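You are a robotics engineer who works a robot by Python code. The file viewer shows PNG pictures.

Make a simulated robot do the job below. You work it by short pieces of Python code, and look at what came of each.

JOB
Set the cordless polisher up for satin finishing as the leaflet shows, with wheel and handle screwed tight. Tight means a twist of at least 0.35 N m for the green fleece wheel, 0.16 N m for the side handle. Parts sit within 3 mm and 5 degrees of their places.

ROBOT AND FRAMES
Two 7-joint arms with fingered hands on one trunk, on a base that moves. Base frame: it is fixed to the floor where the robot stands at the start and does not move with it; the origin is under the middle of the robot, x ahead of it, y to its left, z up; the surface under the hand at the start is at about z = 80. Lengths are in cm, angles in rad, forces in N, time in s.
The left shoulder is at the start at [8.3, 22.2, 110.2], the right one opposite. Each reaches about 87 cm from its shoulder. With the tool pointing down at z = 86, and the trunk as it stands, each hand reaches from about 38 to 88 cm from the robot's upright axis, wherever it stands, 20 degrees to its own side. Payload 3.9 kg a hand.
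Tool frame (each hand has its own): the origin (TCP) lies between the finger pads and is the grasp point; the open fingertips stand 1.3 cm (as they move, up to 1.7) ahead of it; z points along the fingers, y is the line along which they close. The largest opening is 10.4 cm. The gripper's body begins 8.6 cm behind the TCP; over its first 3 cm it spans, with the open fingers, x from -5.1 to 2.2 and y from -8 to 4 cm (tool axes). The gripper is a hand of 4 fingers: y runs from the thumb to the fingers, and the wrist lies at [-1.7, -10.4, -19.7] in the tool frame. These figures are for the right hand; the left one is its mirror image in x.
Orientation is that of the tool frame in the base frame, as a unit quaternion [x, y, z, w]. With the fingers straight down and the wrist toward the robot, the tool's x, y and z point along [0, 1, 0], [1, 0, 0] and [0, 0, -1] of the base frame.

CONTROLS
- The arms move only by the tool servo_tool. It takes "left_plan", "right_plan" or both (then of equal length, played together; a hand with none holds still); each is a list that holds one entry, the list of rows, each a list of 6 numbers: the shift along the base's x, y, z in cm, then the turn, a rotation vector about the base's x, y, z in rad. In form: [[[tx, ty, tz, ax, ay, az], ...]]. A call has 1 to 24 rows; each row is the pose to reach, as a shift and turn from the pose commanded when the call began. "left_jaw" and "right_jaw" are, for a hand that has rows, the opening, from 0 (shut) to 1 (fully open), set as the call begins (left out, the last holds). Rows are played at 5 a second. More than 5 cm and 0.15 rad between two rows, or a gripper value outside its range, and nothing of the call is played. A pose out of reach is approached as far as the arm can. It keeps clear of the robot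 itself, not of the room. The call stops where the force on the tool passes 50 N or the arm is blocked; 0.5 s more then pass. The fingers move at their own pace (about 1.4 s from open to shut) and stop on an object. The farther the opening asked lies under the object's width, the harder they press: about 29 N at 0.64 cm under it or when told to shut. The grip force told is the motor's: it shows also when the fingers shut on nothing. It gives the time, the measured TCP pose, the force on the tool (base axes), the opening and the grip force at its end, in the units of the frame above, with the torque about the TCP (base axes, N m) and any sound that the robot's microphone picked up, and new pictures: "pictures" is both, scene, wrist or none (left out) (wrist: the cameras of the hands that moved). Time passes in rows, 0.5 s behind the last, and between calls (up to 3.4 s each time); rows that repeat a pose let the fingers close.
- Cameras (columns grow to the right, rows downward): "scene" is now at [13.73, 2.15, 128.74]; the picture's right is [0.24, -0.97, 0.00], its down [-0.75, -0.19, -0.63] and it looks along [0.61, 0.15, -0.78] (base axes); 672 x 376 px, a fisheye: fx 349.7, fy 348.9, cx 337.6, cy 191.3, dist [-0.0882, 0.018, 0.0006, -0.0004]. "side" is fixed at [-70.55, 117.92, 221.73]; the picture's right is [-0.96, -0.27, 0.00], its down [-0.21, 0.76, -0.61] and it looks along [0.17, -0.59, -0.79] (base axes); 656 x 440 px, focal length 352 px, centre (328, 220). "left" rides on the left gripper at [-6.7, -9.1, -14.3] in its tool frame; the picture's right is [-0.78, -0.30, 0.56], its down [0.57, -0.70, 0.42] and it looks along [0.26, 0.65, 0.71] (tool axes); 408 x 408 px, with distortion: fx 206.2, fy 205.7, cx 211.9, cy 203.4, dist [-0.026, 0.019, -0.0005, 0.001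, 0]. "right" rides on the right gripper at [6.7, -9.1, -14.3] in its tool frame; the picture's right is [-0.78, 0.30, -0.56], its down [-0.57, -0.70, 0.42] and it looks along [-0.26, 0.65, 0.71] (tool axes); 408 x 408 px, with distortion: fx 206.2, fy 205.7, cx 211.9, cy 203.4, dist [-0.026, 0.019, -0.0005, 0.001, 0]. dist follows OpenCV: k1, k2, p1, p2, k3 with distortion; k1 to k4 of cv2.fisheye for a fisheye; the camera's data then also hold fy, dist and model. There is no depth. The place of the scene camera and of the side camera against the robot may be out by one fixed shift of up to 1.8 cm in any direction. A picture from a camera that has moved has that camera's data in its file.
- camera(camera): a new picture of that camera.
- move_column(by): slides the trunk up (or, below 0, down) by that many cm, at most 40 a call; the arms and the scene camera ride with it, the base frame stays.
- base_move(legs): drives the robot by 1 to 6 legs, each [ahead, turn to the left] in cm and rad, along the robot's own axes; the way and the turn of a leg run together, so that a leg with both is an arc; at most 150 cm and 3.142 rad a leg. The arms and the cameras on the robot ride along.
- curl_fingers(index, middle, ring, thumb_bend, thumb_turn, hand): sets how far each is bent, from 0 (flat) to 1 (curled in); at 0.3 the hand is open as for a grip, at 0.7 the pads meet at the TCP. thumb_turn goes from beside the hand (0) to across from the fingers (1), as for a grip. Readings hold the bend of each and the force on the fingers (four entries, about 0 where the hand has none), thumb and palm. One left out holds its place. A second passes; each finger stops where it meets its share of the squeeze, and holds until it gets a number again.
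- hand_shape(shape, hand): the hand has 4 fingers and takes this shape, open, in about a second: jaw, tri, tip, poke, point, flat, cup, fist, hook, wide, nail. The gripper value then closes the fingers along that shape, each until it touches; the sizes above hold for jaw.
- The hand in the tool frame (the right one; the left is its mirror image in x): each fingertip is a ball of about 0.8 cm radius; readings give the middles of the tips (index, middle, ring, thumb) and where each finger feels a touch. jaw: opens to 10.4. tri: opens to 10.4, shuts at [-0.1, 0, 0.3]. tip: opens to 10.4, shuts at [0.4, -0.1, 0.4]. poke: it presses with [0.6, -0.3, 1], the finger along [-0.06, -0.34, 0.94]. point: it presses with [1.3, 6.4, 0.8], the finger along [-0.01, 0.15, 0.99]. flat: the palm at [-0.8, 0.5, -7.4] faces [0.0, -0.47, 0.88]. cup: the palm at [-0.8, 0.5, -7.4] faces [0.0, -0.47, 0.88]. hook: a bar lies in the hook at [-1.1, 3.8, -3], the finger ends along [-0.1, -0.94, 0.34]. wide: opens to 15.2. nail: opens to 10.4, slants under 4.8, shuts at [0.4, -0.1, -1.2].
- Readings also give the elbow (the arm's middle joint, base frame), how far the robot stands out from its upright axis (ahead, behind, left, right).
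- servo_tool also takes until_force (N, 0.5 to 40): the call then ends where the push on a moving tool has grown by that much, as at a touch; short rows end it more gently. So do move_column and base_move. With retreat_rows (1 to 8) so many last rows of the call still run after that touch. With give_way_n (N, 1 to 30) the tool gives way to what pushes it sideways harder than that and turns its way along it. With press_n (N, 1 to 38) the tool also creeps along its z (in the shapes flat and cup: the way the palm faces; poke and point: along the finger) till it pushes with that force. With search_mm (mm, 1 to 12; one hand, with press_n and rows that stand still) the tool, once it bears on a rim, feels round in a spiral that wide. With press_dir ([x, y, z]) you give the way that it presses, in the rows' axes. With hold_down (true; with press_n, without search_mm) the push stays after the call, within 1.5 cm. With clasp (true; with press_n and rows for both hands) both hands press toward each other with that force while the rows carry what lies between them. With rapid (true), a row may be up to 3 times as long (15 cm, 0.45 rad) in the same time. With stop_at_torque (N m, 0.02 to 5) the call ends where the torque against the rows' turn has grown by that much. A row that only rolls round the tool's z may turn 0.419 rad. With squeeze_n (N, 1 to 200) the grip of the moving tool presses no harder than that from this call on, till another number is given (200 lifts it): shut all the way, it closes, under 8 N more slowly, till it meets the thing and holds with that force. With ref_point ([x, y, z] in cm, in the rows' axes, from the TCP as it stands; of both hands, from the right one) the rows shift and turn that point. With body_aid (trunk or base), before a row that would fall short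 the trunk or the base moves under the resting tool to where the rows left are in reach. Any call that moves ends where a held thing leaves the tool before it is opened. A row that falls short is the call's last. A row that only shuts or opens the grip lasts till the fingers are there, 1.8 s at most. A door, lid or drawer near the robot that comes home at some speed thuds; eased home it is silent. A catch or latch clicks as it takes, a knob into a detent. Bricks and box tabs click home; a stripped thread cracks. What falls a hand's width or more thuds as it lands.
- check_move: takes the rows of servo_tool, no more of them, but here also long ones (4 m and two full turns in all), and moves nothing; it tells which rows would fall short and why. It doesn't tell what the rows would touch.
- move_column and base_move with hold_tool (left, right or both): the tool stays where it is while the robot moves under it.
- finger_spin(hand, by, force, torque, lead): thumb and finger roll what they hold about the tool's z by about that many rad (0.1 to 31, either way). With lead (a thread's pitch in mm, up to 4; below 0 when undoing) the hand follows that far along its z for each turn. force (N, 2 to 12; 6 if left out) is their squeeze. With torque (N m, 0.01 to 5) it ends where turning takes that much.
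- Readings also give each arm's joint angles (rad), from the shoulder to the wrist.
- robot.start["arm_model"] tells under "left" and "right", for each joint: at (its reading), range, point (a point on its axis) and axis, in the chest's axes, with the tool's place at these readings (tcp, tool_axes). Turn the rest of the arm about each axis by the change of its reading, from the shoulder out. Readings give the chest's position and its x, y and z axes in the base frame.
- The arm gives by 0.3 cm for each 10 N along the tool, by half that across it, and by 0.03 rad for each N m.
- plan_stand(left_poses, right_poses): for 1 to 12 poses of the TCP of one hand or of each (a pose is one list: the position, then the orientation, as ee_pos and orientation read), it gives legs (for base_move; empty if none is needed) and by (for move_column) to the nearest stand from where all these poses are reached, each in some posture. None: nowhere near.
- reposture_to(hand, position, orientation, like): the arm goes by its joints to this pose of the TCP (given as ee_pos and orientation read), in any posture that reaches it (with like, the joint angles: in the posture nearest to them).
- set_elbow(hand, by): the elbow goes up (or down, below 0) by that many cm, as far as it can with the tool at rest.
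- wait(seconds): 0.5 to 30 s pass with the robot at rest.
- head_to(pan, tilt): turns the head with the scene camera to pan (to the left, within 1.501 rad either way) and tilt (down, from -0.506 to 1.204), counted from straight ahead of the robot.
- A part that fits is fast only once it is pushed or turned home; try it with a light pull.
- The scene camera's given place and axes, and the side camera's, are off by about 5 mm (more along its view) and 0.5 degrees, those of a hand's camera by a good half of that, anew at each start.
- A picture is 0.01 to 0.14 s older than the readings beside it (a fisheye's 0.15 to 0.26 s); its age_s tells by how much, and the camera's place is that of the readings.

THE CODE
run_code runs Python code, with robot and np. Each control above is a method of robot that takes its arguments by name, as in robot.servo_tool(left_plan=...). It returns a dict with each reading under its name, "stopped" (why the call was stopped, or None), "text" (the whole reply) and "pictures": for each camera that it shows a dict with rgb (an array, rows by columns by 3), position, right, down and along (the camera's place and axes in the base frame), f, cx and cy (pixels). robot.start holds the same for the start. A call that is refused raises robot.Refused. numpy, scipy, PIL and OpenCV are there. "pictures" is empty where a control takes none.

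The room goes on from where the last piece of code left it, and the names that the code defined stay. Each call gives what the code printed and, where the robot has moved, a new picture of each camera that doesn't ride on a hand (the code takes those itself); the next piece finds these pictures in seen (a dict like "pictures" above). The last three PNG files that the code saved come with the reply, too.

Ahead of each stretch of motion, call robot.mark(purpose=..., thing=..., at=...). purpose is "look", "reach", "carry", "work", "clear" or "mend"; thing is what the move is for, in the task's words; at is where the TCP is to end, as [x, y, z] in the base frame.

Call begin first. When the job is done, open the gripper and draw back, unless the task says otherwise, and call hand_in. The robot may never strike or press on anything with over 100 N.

Request:
begin()

```text
The code runs in /workdir/runs/start0.
clock: 0.0
left_ee_pos: [54.96, 30.73, 106.75]
left_orientation: [0.707, 0.707, 0.0, 0.0]
left_force: [0.3, 0.2, 0.7]
left_wrist_torque: [-0.02, 0.0, 0.01]
left_opening: 10.38
left_grasp_force: 0.1
left_shape: jaw
left_bend: [0.3, 0.3, 0.3, 0.3, 0.98]
left_finger forces: [0.0, 0.0, 0.0, 0.1, 0.0, 0.1]
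left_fingertips: [[-1.2, 5.95, 0.25], [1.15, 5.95, 0.41], [3.55, 6.01, 0.06], [-0.06, -5.98, 0.11]]
left_joint angles: [0.688, 0.787, 0.066, 2.086, 0.819, -2.009, 0.508]
left_elbow: [26.79, 40.29, 97.17]
right_ee_pos: [49.45, -10.57, 116.43]
right_orientation: [0.708, 0.707, 0.0, 0.001]
right_force: [-0.8, -0.5, -0.8]
right_wrist_torque: [-0.02, 0.0, 0.0]
right_opening: 10.37
right_grasp_force: 0.0
right_shape: jaw
right_bend: [0.3, 0.3, 0.3, 0.3, 0.98]
right_finger forces: [0.1, 0.0, 0.0, 0.0, 0.0, 0.0]
right_fingertips: [[1.22, 5.9, 0.27], [-1.08, 6.01, 0.45], [-3.52, 5.91, -0.03], [0.07, -6.03, 0.09]]
right_joint angles: [1.543, 1.15, -0.674, 1.806, -1.759, 1.817, -2.22]
right_elbow: [29.45, -40.69, 119.39]
trunk travel left (down, up): [-55.0, 39.0]
robot x, y, heading: [-0.49, 0.44, 0.002]
stands out: [62.8, 23.5, 48.3, 48.5]
chest position: [-0.01, 0.08, 109.77]
chest axes: [[1.0, 0.0, -0.0002], [0.0, 1.0, 0.0], [0.0002, 0.0, 1.0]]
head pan, tilt: [0.241, 0.89]
at 0 s; pictures: scene, side
```

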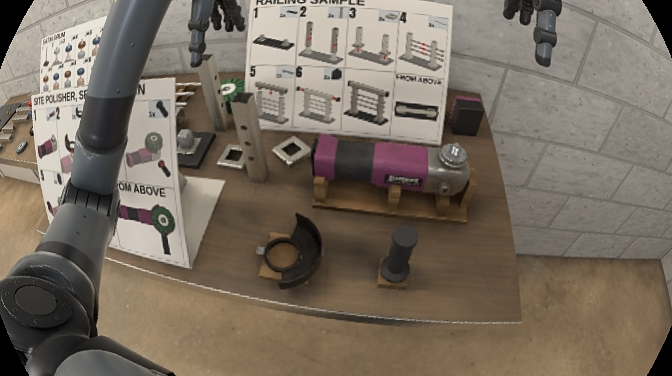

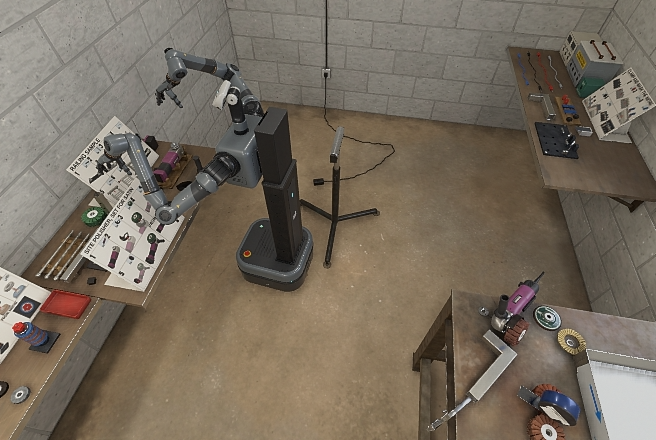

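```python
from PIL import Image
import cv2, os
print(robot.start.keys())
def save(p, name, s=2, crop=None):
    im = Image.fromarray(p['rgb'] if isinstance(p, dict) else p)
    if crop: im = im.crop(crop)
    im = im.resize((int(im.width*s), int(im.height*s)), Image.LANCZOS)
    im.save(name)
for c in ['scene','left','right']:
    r = robot.camera(camera=c)
    p = r['pictures'][c]
    print({k:v for k,v in p.items() if k!='rgb'})
    save(p, c+'.png', 2.5)
print(os.getcwd())
```

```text
dict_keys(['stopped', 'text', 'clock', 'left_ee_pos', 'left_orientation', 'left_force', 'left_wrist_torque', 'left_opening', 'left_grasp_force', 'left_shape', 'left_bend', 'left_finger forces', 'left_fingertips', 'left_joint angles', 'left_elbow', 'right_ee_pos', 'right_orientation', 'right_force', 'right_wrist_torque', 'right_opening', 'right_grasp_force', 'right_shape', 'right_bend', 'right_finger forces', 'right_fingertips', 'right_joint angles', 'right_elbow', 'trunk travel left (down, up)', 'robot x, y, heading', 'stands out', 'chest position', 'chest axes', 'head pan, tilt', 'pictures', 'arm_model'])
{'position': array([ 13.73,   2.15, 128.74]), 'right': array([ 0.2389, -0.971 ,  0.    ]), 'down': array([-0.7542, -0.1855, -0.6298]), 'along': array([ 0.6116,  0.1505, -0.7767]), 'f': 349.7, 'cx': 337.6, 'cy': 191.3, 'fy': 348.9, 'dist': array([-0.0882,  0.018 ,  0.0006, -0.0004]), 'model': 'fisheye', 'age_s': 0.226}
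{'position': array([ 45.94,  24.02, 120.99]), 'right': array([-0.2965, -0.777 , -0.5554]), 'down': array([-0.7026,  0.5713, -0.4242]), 'along': array([ 0.6468,  0.2644, -0.7153]), 'f': 206.2, 'cx': 211.9, 'cy': 203.4, 'fy': 205.7, 'dist': array([-0.026 ,  0.019 , -0.0005,  0.001 ,  0.    ]), 'model': 'radial', 'age_s': 0.031}
{'position': array([ 40.32,  -4.12, 130.7 ]), 'right': array([ 0.297 , -0.7749,  0.558 ]), 'down': array([-0.7017, -0.5735, -0.4229]), 'along': array([ 0.6476, -0.2659, -0.714 ]), 'f': 206.2, 'cx': 211.9, 'cy': 203.4, 'fy': 205.7, 'dist': array([-0.026 ,  0.019 , -0.0005,  0.001 ,  0.    ]), 'model': 'radial', 'age_s': 0.043}
/workdir/runs/start0
at 0 s; pictures: scene.png, left.png, right.png
```

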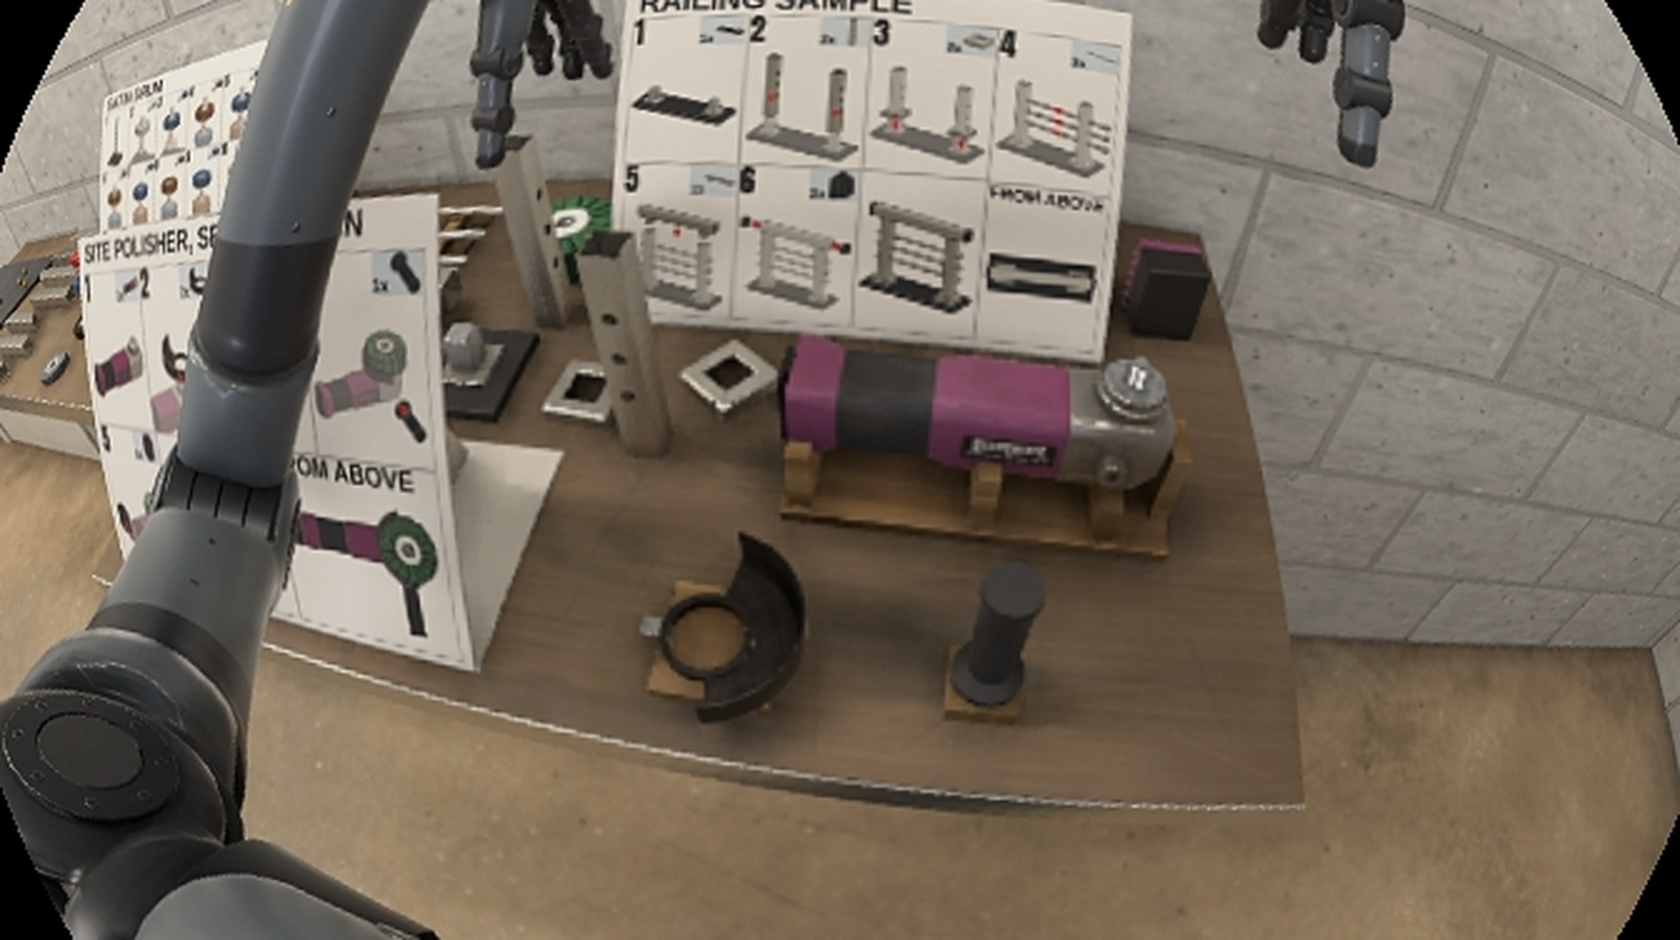

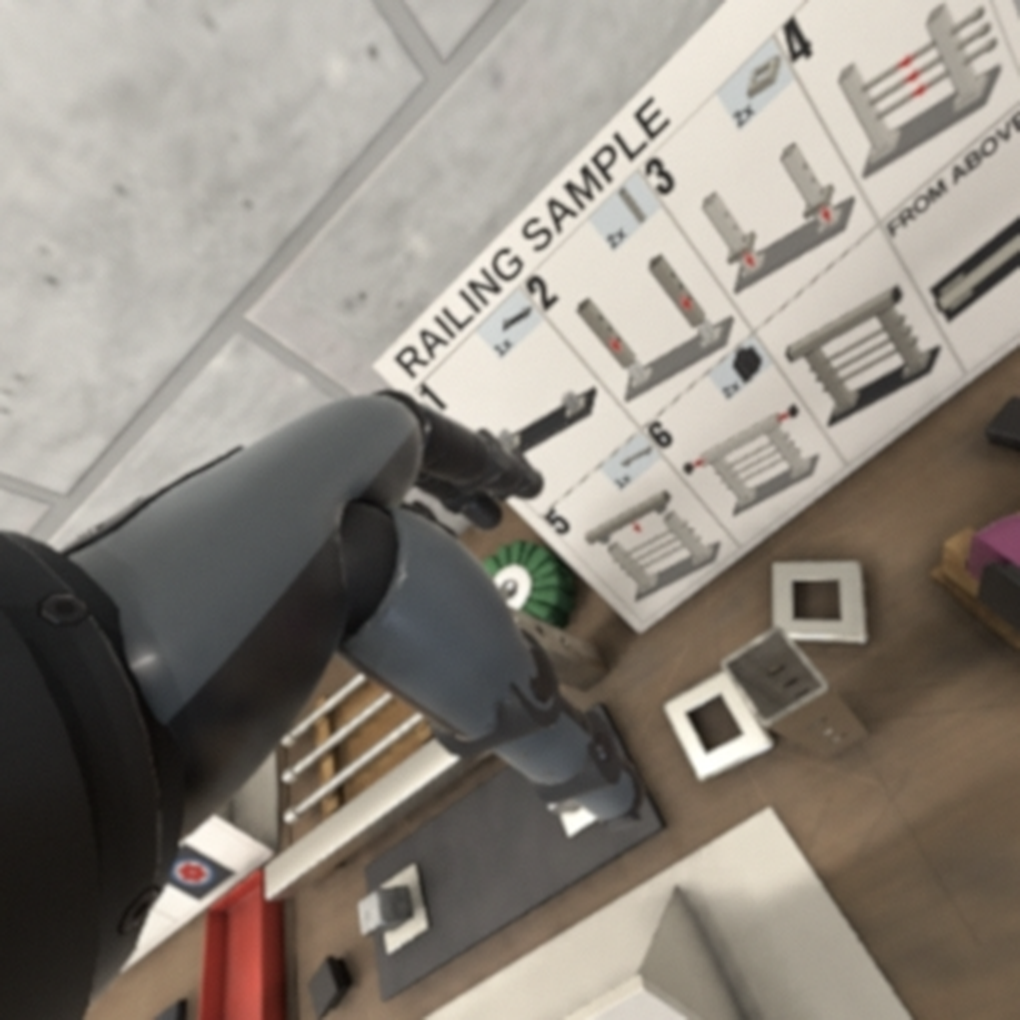

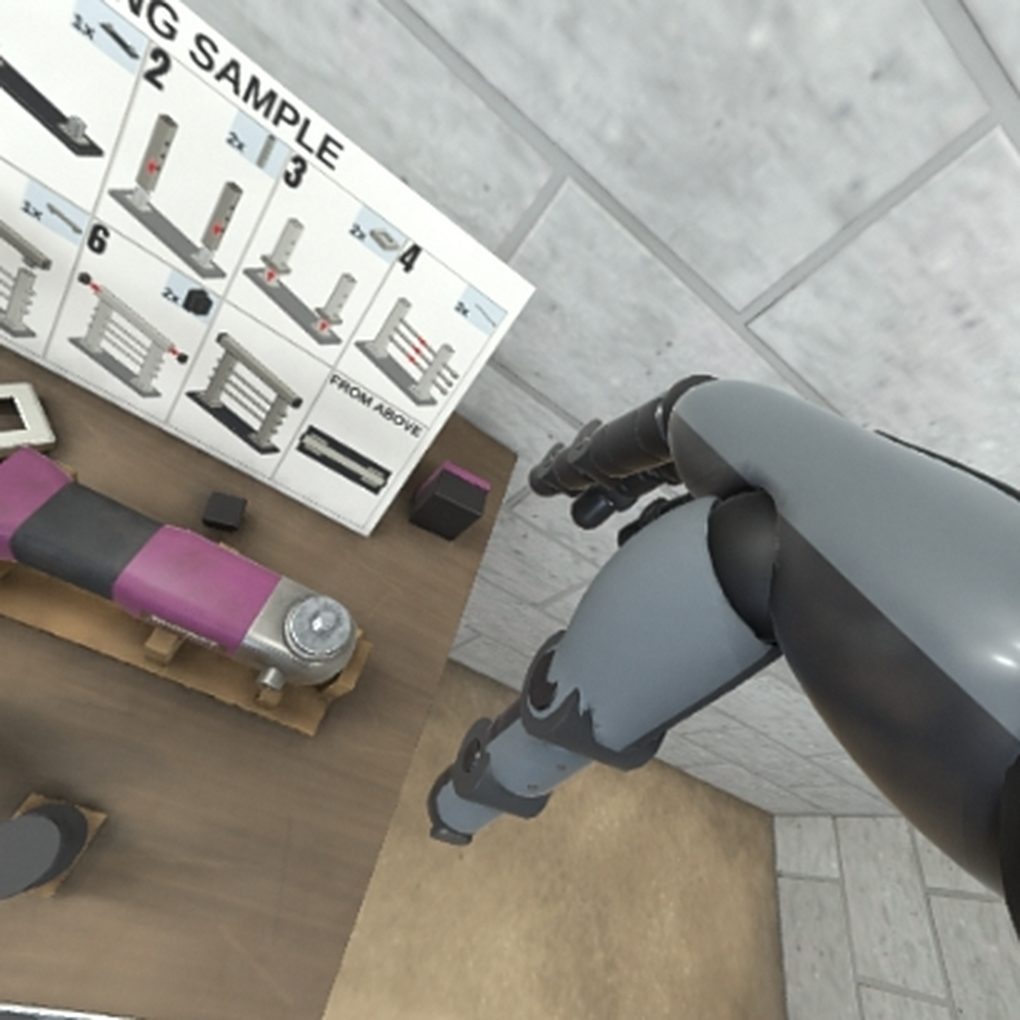

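```python
r = robot.camera(camera='side'); ps = r['pictures']['side']
print({k:v for k,v in ps.items() if k!='rgb'})
save(ps,'side.png',7,(20,110,220,320))
save(ps,'side2.png',12,(75,195,185,300))
r = robot.camera(camera='scene'); p0 = r['pictures']['scene']
save(p0,'scene2.png',6,(20,20,230,280))
print(robot.start['arm_model'])
```

```text
{'position': array([-70.55, 117.92, 221.73]), 'right': array([-0.9625, -0.2714,  0.    ]), 'down': array([-0.2143,  0.7601, -0.6134]), 'along': array([ 0.1665, -0.5904, -0.7898]), 'f': 352.0, 'cx': 328.0, 'cy': 220.0, 'age_s': 0.034}
{'left': {'at': [0.68818, 0.78732, 0.06615, 2.08637, 0.81786, -2.00922, 0.50824], 'range': [[-1.15192, 2.96706], [-0.40143, 2.56563], [-2.56563, 2.56563], [0.03491, 2.51327], [-2.86234, 2.86234], [-2.00713, 2.00713], [-3.00197, 3.00197]], 'point': [[6.98, 15.35, 0.01], [8.28, 22.16, 0.46], [13.15, 27.79, -4.0], [26.75, 40.52, -12.47], [33.42, 37.19, -3.96], [44.54, 32.36, 16.73], [47.85, 32.36, 12.33]], 'axis': [[0.0001, -0.9553, -0.2956], [0.7722, -0.1877, 0.607], [-0.5614, -0.649, 0.5135], [0.348, -0.7481, -0.5651], [-0.3766, 0.4405, -0.815], [-0.3886, -0.8737, -0.2927], [-0.6016, 0.0, 0.7988]], 'slides': [False, False, False, False, False, False, False], 'tcp': [54.98, 30.68, -2.93], 'tool_axes': [[-0.0002, 1.0, -0.0001], [1.0, 0.0002, -0.0002], [-0.0002, -0.0001, -1.0]]}, 'right': {'at': [1.54287, 1.14965, -0.67352, 1.80676, -1.75982, 1.81636, -2.22076], 'range': [[-1.15192, 2.96706], [-0.40143, 2.56563], [-2.56563, 2.56563], [0.03491, 2.51327], [-2.86234, 2.86234], [-2.00713, 2.00713], [-3.00197, 3.00197]], 'point': [[6.98, -15.36, 0.01], [9.03, -21.72, 1.92], [14.76, -27.99, 3.69], [29.57, -40.78, 9.65], [35.34, -34.02, 16.64], [38.9, -12.4, 26.38], [42.21, -12.4, 21.99]], 'axis': [[-0.0001, -0.9554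, 0.2955], [-0.0278, -0.2954, -0.955], [0.6599, -0.723, 0.2044], [-0.5696, -0.3039, 0.7637], [0.3222, 0.7722, 0.5476], [-0.6356, 0.6052, -0.4793], [0.6021, 0.0001, -0.7984]], 'slides': [False, False, False, False, False, False, False], 'tcp': [49.35, -10.71, 6.73], 'tool_axes': [[0.0, 1.0, 0.0001], [1.0, 0.0, 0.0004], [0.0004, 0.0001, -1.0]]}}
at 0 s; pictures: side.png, side2.png, scene2.png
```

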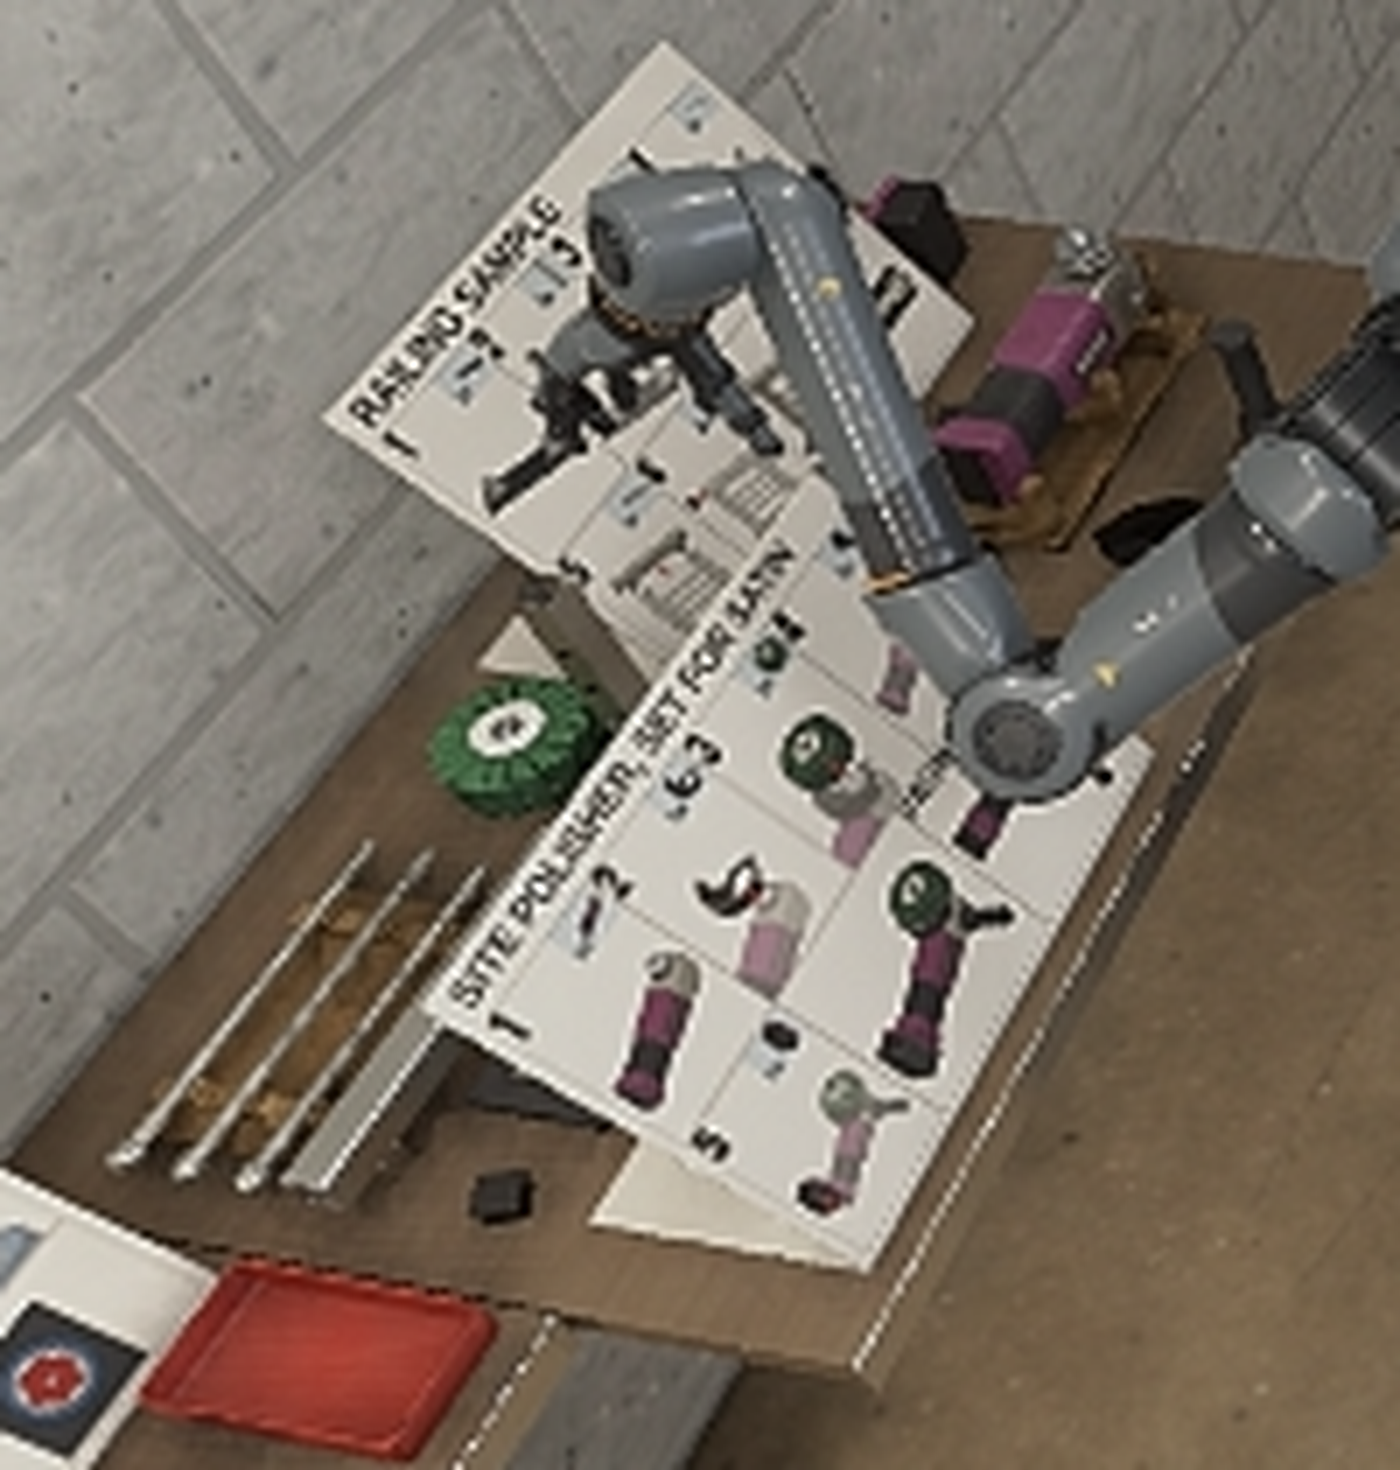

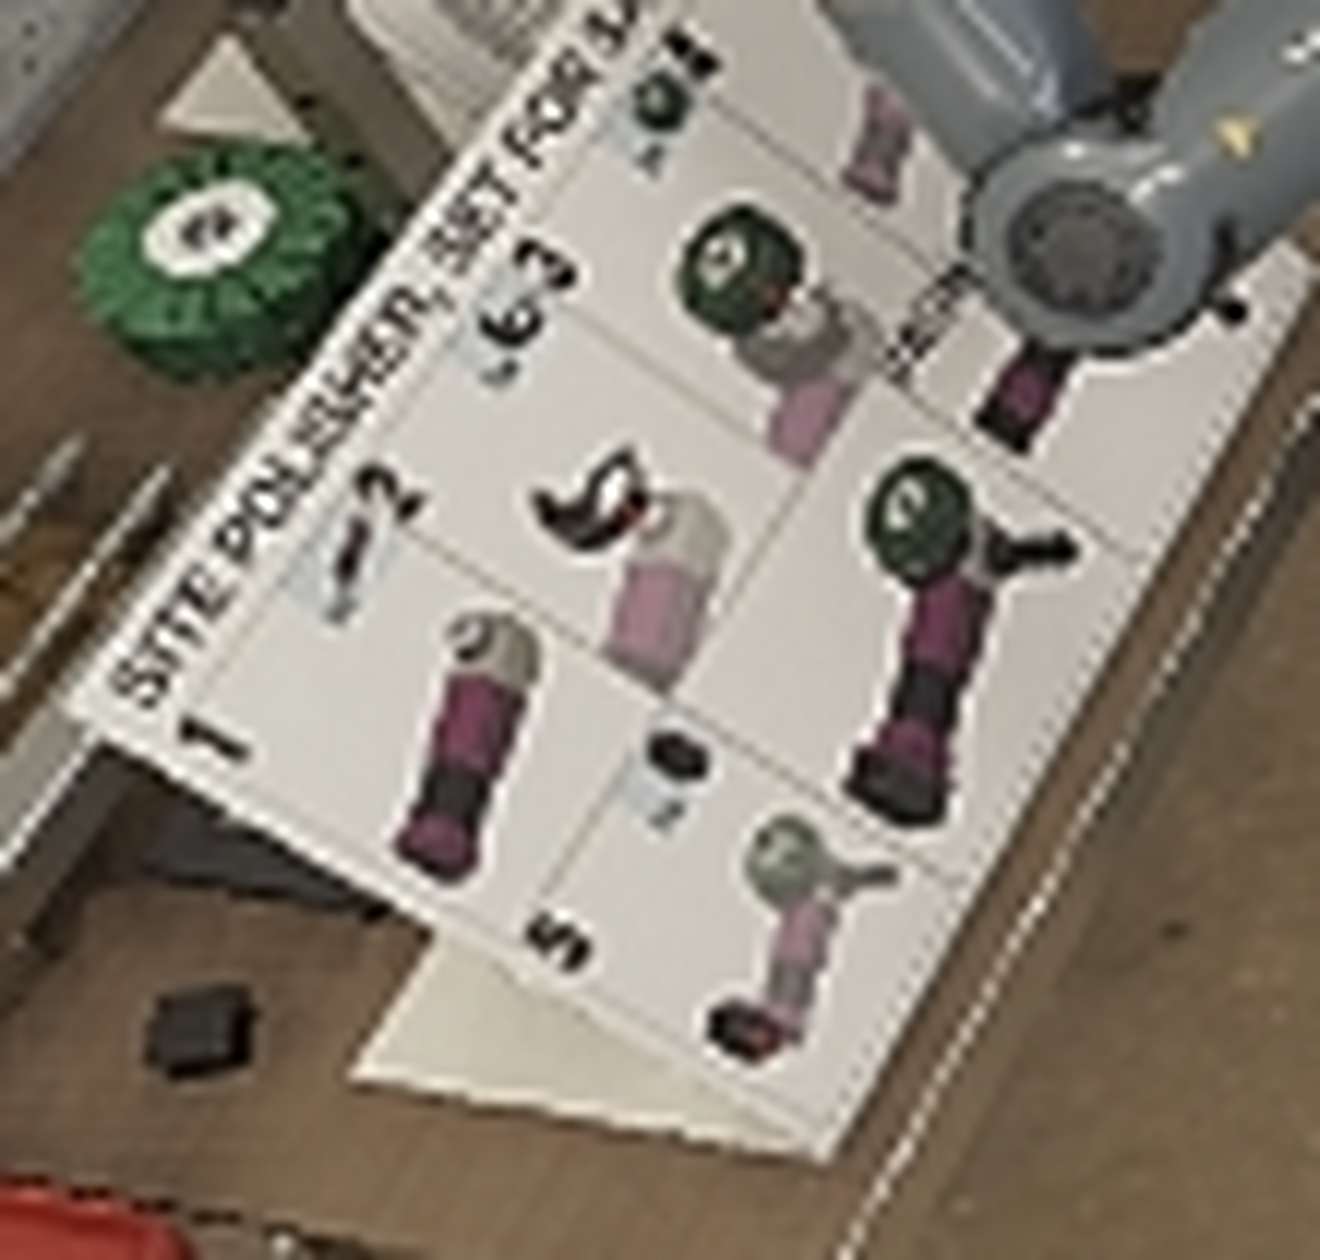

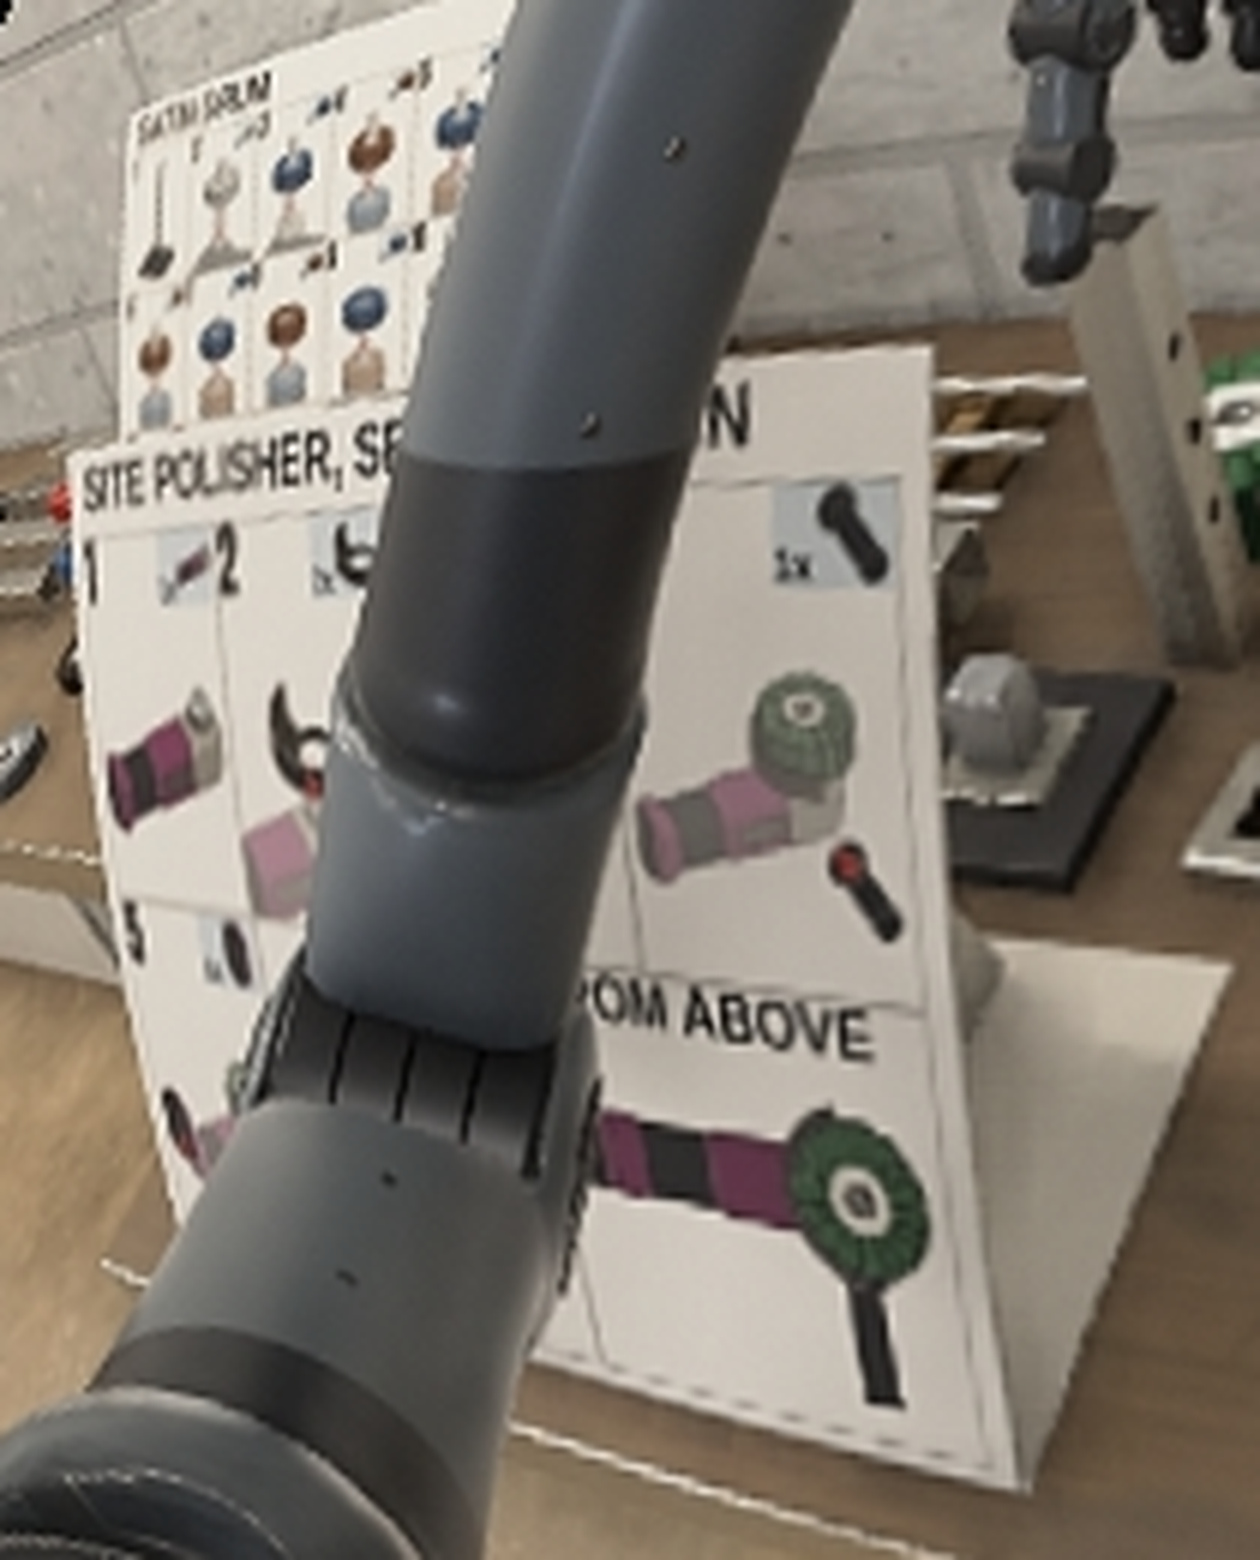

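```python
from scipy.spatial.transform import Rotation as Rot
np.set_printoptions(precision=2, suppress=True, linewidth=150)
def KD(p):
    K=np.array([[p['f'],0,p['cx']],[0,p.get('fy',p['f']),p['cy']],[0,0,1.]])
    return K, np.array(p.get('dist',[0,0,0,0,0]),float)
def Rc(p):
    M=np.array([p['right'],p['down'],p['along']],float).T
    U,_,Vt=np.linalg.svd(M); return U@Vt
def ray(p,uv):
    K,D=KD(p); pts=np.array(uv,float).reshape(-1,1,2)
    if p.get('model')=='fisheye': n=cv2.fisheye.undistortPoints(pts,K,D.reshape(4,1))
    else: n=cv2.undistortPoints(pts,K,D)
    n=n.reshape(-1,2); d=np.c_[n,np.ones(len(n))]@Rc(p).T
    d/=np.linalg.norm(d,axis=1,keepdims=True)
    return d[0] if np.ndim(uv)==1 else d
def hit(p,uv,z=80.,ax=2):
    d=ray(p,uv); o=np.array(p['position'],float)
    if d.ndim==1: return o+d*(z-o[ax])/d[ax]
    return o+d*((z-o[ax])/d[:,ax])[:,None]
def proj(p,X):
    K,D=KD(p); X=np.array(X,float); Xc=(X.reshape(-1,3)-p['position'])@Rc(p)
    if p.get('model')=='fisheye':
        r=np.hypot(Xc[:,0],Xc[:,1]); th=np.arctan2(r,Xc[:,2]); td=th*(1+D[0]*th**2+D[1]*th**4+D[2]*th**6+D[3]*th**8)
        uv=np.c_[K[0,0]*td*Xc[:,0]/r+K[0,2],K[1,1]*td*Xc[:,1]/r+K[1,2]]
    else:
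        uv=cv2.projectPoints(Xc,np.zeros(3),np.zeros(3),K,D)[0].reshape(-1,2)
    return uv[0] if X.ndim==1 else uv
def tri(obs):
    A=np.zeros((3,3));b=np.zeros(3)
    for p,uv in obs:
        d=ray(p,uv);M=np.eye(3)-np.outer(d,d);A+=M;b+=M@p['position']
    X=np.linalg.solve(A,b)
    return X,[np.round(proj(p,X)-np.array(uv),1) for p,uv in obs]
pl0=robot.camera(camera='left')['pictures']['left']; pr0=robot.camera(camera='right')['pictures']['right']
def S(u,v,s=2.5): return [(u+.5)/s-.5,(v+.5)/s-.5]
for n,uv in dict(tableR_near=(1304,805),tableR_far=(1200,232),table_near_left=(270,648),cradle_nl=(782,515),cradle_nr=(1166,553),guard=(705,635),handle=(985,700),batt=(1160,335),leaf_r=(478,668),leaf_foot=(562,452),rail_l=(650,320),rail_r=(1102,362),post1=(645,452),post2=(548,325)).items():
    print(n,hit(p0,S(*uv)))
print('spindle',tri([(p0,S(1137,375)),(pr0,S(322,620))]))
print('boss',tri([(p0,S(1112,472)),(pr0,S(268,684))]))
print('cradle corner',tri([(p0,S(1166,553)),(pr0,S(312,735))]))
print('table corner',tri([(p0,S(1200,232)),(pr0,S(518,455))]))
print('rail corner',tri([(p0,S(1102,362)),(pr0,S(367,536))]))
print('rail top corner',tri([(p0,S(1131,13)),(pr0,S(535,291))]))
print('wheel',tri([(p0,S(566,222)),(pl0,S(510,587))]))
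print('post1 top',tri([(p0,S(606,243)),(pl0,S(775,675))]))
print('handle top',tri([(p0,S(1012,590)),(pr0,S(15,855))]))
def SS(u,v): return [20+(u+.5)/7-.5,110+(v+.5)/7-.5]
print('wheel',tri([(p0,S(566,222)),(ps,SS(508,725))]))
print('leaf TL',tri([(p0,S(78,238)),(ps,SS(420,1000))]))
print('leaf TR',tri([(p0,S(438,195)),(ps,SS(815,480))]))
print('leaf BR',tri([(p0,S(478,668)),(ps,SS(1152,745))]))
print('leaf BL',hit(ps,SS(868,1272)))
print('post2 top',tri([(p0,S(512,143)),(ps,SS(537,590))]))
```

```text
tableR_near [ 32.95 -23.45  80.  ]
tableR_far [ 94.74 -17.47  80.  ]
table_near_left [25.68 49.91 80.  ]
cradle_nl [47.92 15.06 80.  ]
cradle_nr [ 50.97 -12.25  80.  ]
guard [37.45 17.21 80.  ]
handle [37.14 -0.97 80.  ]
batt [ 75.09 -11.93  80.  ]
leaf_r [30.53 31.4  80.  ]
leaf_foot [49.51 33.43 80.  ]
rail_l [65.53 32.52 80.  ]
rail_r [69.75 -6.53 80.  ]
post1 [51.06 26.84 80.  ]
post2 [63.14 41.93 80.  ]
spindle (array([53.95, -6.65, 93.25]), [array([1.1, 0.4]), array([-0.8, -0.7])])
boss (array([49.69, -6.24, 88.7 ]), [array([1.4, 0.5]), array([-1. , -0.9])])
cradle corner (array([ 49.31, -11.88,  82.13]), [array([1.4, 0.4]), array([-1. , -0.8])])
table corner (array([ 91.25, -17.02,  82.07]), [array([1.4, 0.4]), array([-0.8, -0.8])])
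rail corner (array([68.41, -6.56, 81.11]), [array([1. , 0.4]), array([-0.6, -0.7])])
rail top corner (array([ 82.73,  -4.92, 107.22]), [array([2.2, 1.1]), array([-1.2, -2. ])])
wheel (array([70.73, 41.88, 86.51]), [array([ 2.4, -0.8]), array([-1.2,  2.4])])
post1 top (array([51.06, 25.76, 99.67]), [array([ 1.7, -0.6]), array([-1.1,  2.8])])
handle top (array([37.37, -0.8 , 92.4 ]), [array([2. , 0.8]), array([-1.9, -1.3])])
wheel (array([72.38, 43.69, 85.19]), [array([ 0.2, -0.6]), array([0.3, 0.2])])
leaf TL (array([ 40.53,  73.64, 107.54]), [array([ 0.2, -1.3]), array([0.7, 0.4])])
leaf TR (array([ 44.66,  32.38, 106.83]), [array([-0.4,  1.5]), array([-0.4, -0.3])])
leaf BR (array([30.06, 30.51, 81.55]), [array([-0. , -0.4]), array([0.1, 0. ])])
leaf BL [26.73 72.29 80.  ]
post2 top (array([63.53, 40.97, 99.31]), [array([ 0.2, -0.5]), array([0.2, 0.2])])
at 0 s; pictures: none, as the robot has not moved
```

```python
def avg(c,n=6):
    ims=[robot.camera(camera=c)['pictures'][c] for i in range(n)]
    p=dict(ims[-1]); p['rgb']=np.clip(np.mean([i['rgb'].astype(float) for i in ims],0)+.5,0,255).astype(np.uint8); return p
def gam(p,g=0.65):
    a=p['rgb'] if isinstance(p,dict) else p
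    return (255*(a/255.)**g).astype(np.uint8)
p0=avg('scene'); pr0=avg('right')
save(gam(p0),'a.png',8,(245,200,435,300))
save(gam(p0),'b.png',7,(295,85,500,235))
save(gam(pr0),'c.png',6,(0,160,215,370))
```

```text
at 0 s; pictures: a.png, b.png, c.png
```

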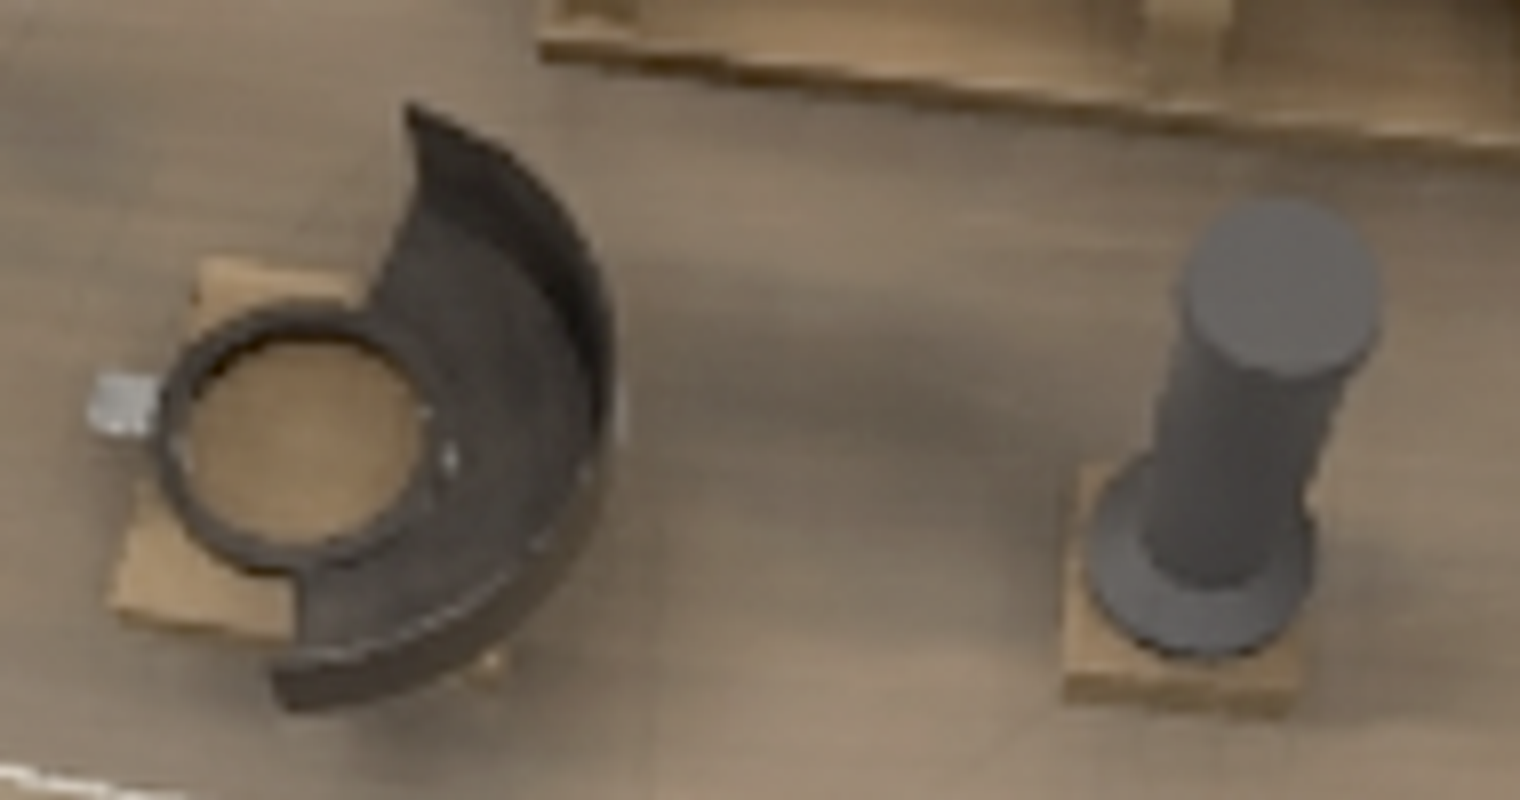

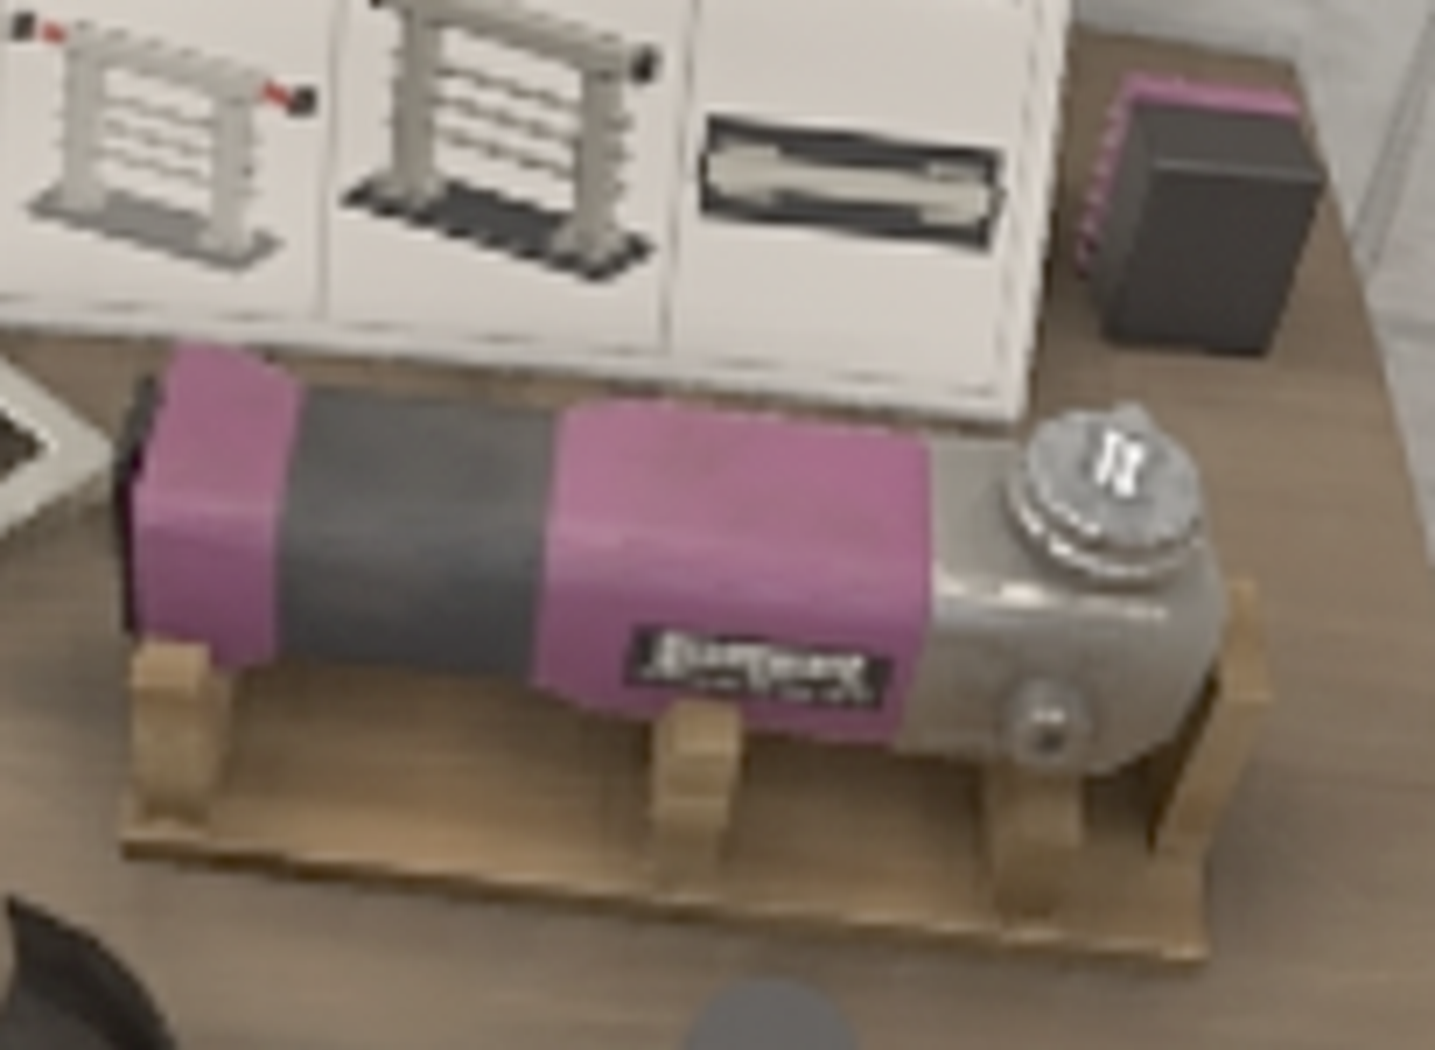

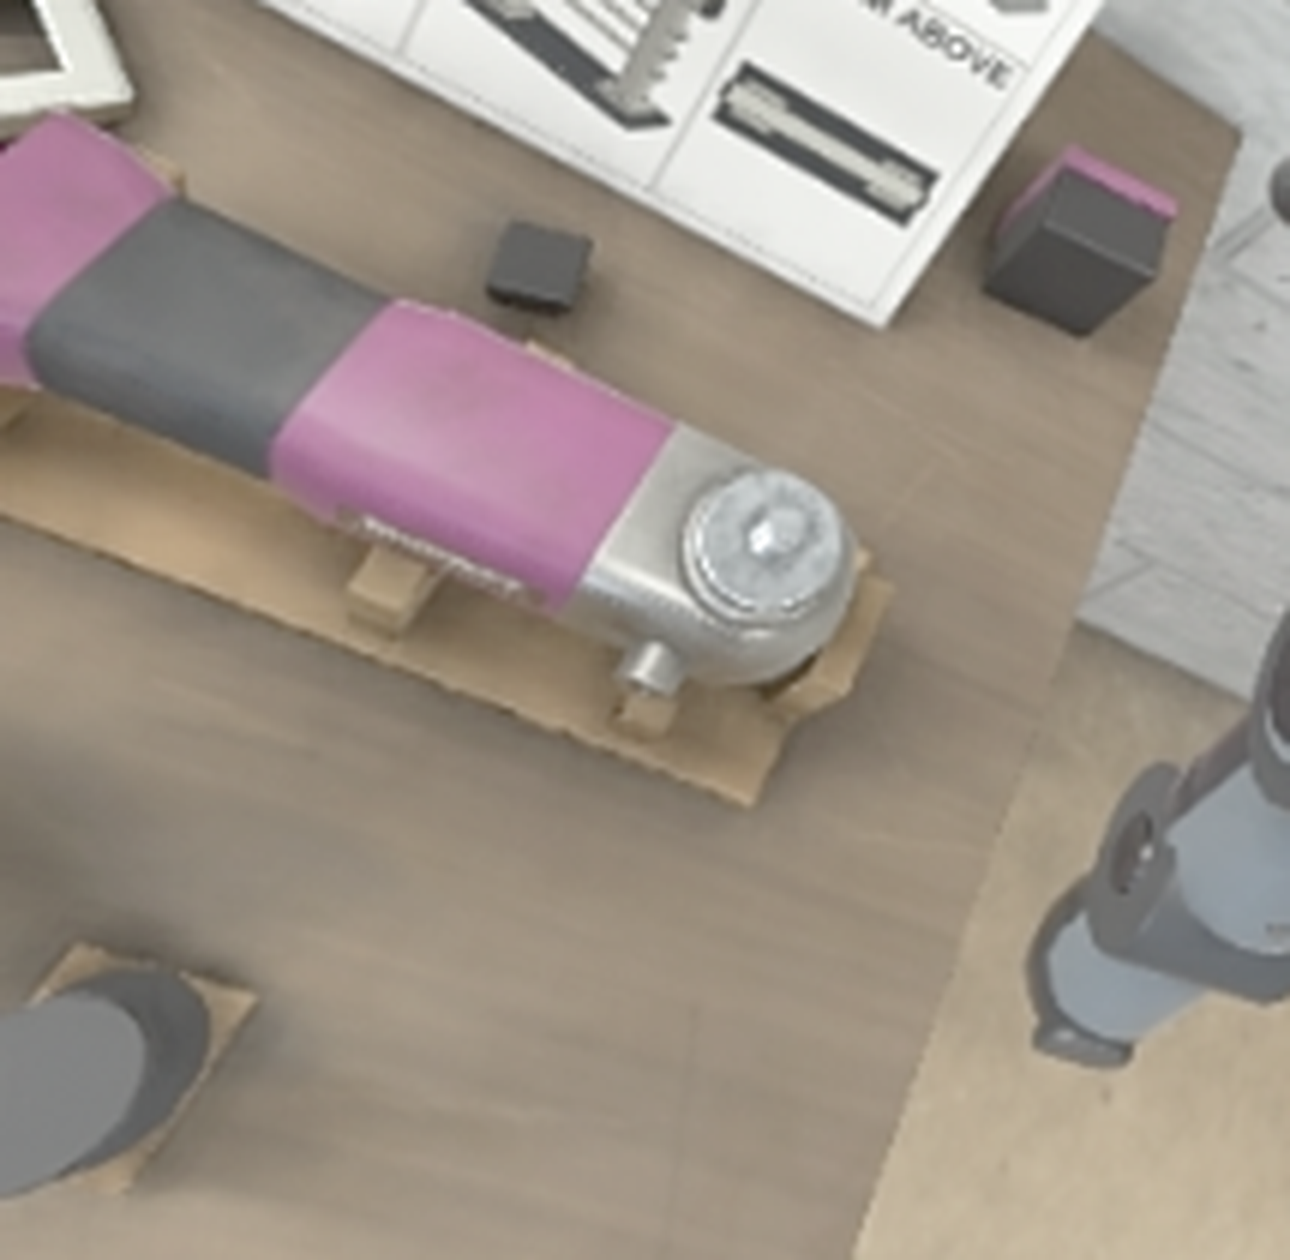

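```python
from scipy.optimize import least_squares
AM=robot.start['arm_model']
def fk(hand,q,chest=None,yaw=0.):
    m=AM[hand]; R=np.eye(3); t=np.zeros(3); pts=[]
    for i in range(7):
        p=np.array(m['point'][i]); a=np.array(m['axis'][i]); a=a/np.linalg.norm(a)
        pts.append(R@p+t)
        Ri=Rot.from_rotvec(a*(q[i]-m['at'][i])).as_matrix()
        t=t+R@(p-Ri@p); R=R@Ri
    tcp=R@np.array(m['tcp'])+t; Rt=R@np.array(m['tool_axes']).T
    if chest is None: chest=np.array(last['chest position'])
    Y=Rot.from_rotvec([0,0,yaw]).as_matrix()
    return Y@tcp+chest,Y@Rt,np.array(pts)@Y.T+chest
def ik(hand,pos,R,q0,chest=None,elbow=None,yaw=0.,w=0.02):
    rg=np.array(AM[hand]['range']); q0=np.clip(q0,rg[:,0]+1e-3,rg[:,1]-1e-3)
    def f(q):
        t,Rt,P=fk(hand,q,chest,yaw)
        e=[t-pos,30*Rot.from_matrix(Rt@R.T).as_rotvec(),w*(q-q0)]
        if elbow is not None: e.append(0.02*(P[3]-elbow))
        return np.concatenate(e)
    s=least_squares(f,q0,bounds=(rg[:,0],rg[:,1])); return s.x,np.linalg.norm(s.fun[:6])
last=robot.start
RD=np.array([[0,1,0],[1,0,0],[0,0,-1.]]).T
def Rz(a): return Rot.from_rotvec([0,0,a]).as_matrix()
leaf=np.array([[40.8,73.6,107.3],[44.7,32.4,107],[30.1,30.7,81.3],[26.3,72,81.3]])
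def drawarm(p,P,tcp,name,s=1.5):
    im=cv2.resize(p['rgb'],None,fx=s,fy=s).copy()
    pts=[P[1],P[3],P[4],P[5],tcp]
    for a,b in zip(pts[:-1],pts[1:]):
        for t in np.linspace(0,1,12):
            X=a+(b-a)*t; uv=proj(p,X)*s; r=4*350/np.linalg.norm(X-p['position'])*s
            cv2.circle(im,tuple(int(v) for v in uv),int(r),(0,255,0),1)
    return im
ims=[]
q=np.array(last['left_joint angles'])
for ez in [105,115,125]:
    q,e=ik('left',np.array(last['left_ee_pos']),RD,q,elbow=np.array([26,50,ez]),w=0.002)
    t,R,P=fk('left',q); print(q,e,P[3],P[4])
    ims.append(drawarm(p0,P,t,'')[:,:600])
Image.fromarray(np.hstack(ims)).save('a.png')
```

```text
[ 0.64  1.17 -0.06  2.12  1.13 -1.73  0.69] 0.001592627857826352 [ 21.73  47.23 103.98] [ 29.56  42.29 110.48]
[ 0.68  1.48 -0.22  2.13  1.33 -1.48  0.78] 0.004358982943278565 [ 17.85  49.68 111.08] [ 26.65  44.18 115.58]
[ 1.51  1.8  -1.2   2.18  1.51 -1.15  0.82] 0.006160859315099323 [ 13.86  48.97 120.81] [ 23.75  43.73 122.52]
at 0 s; pictures: a.png
```

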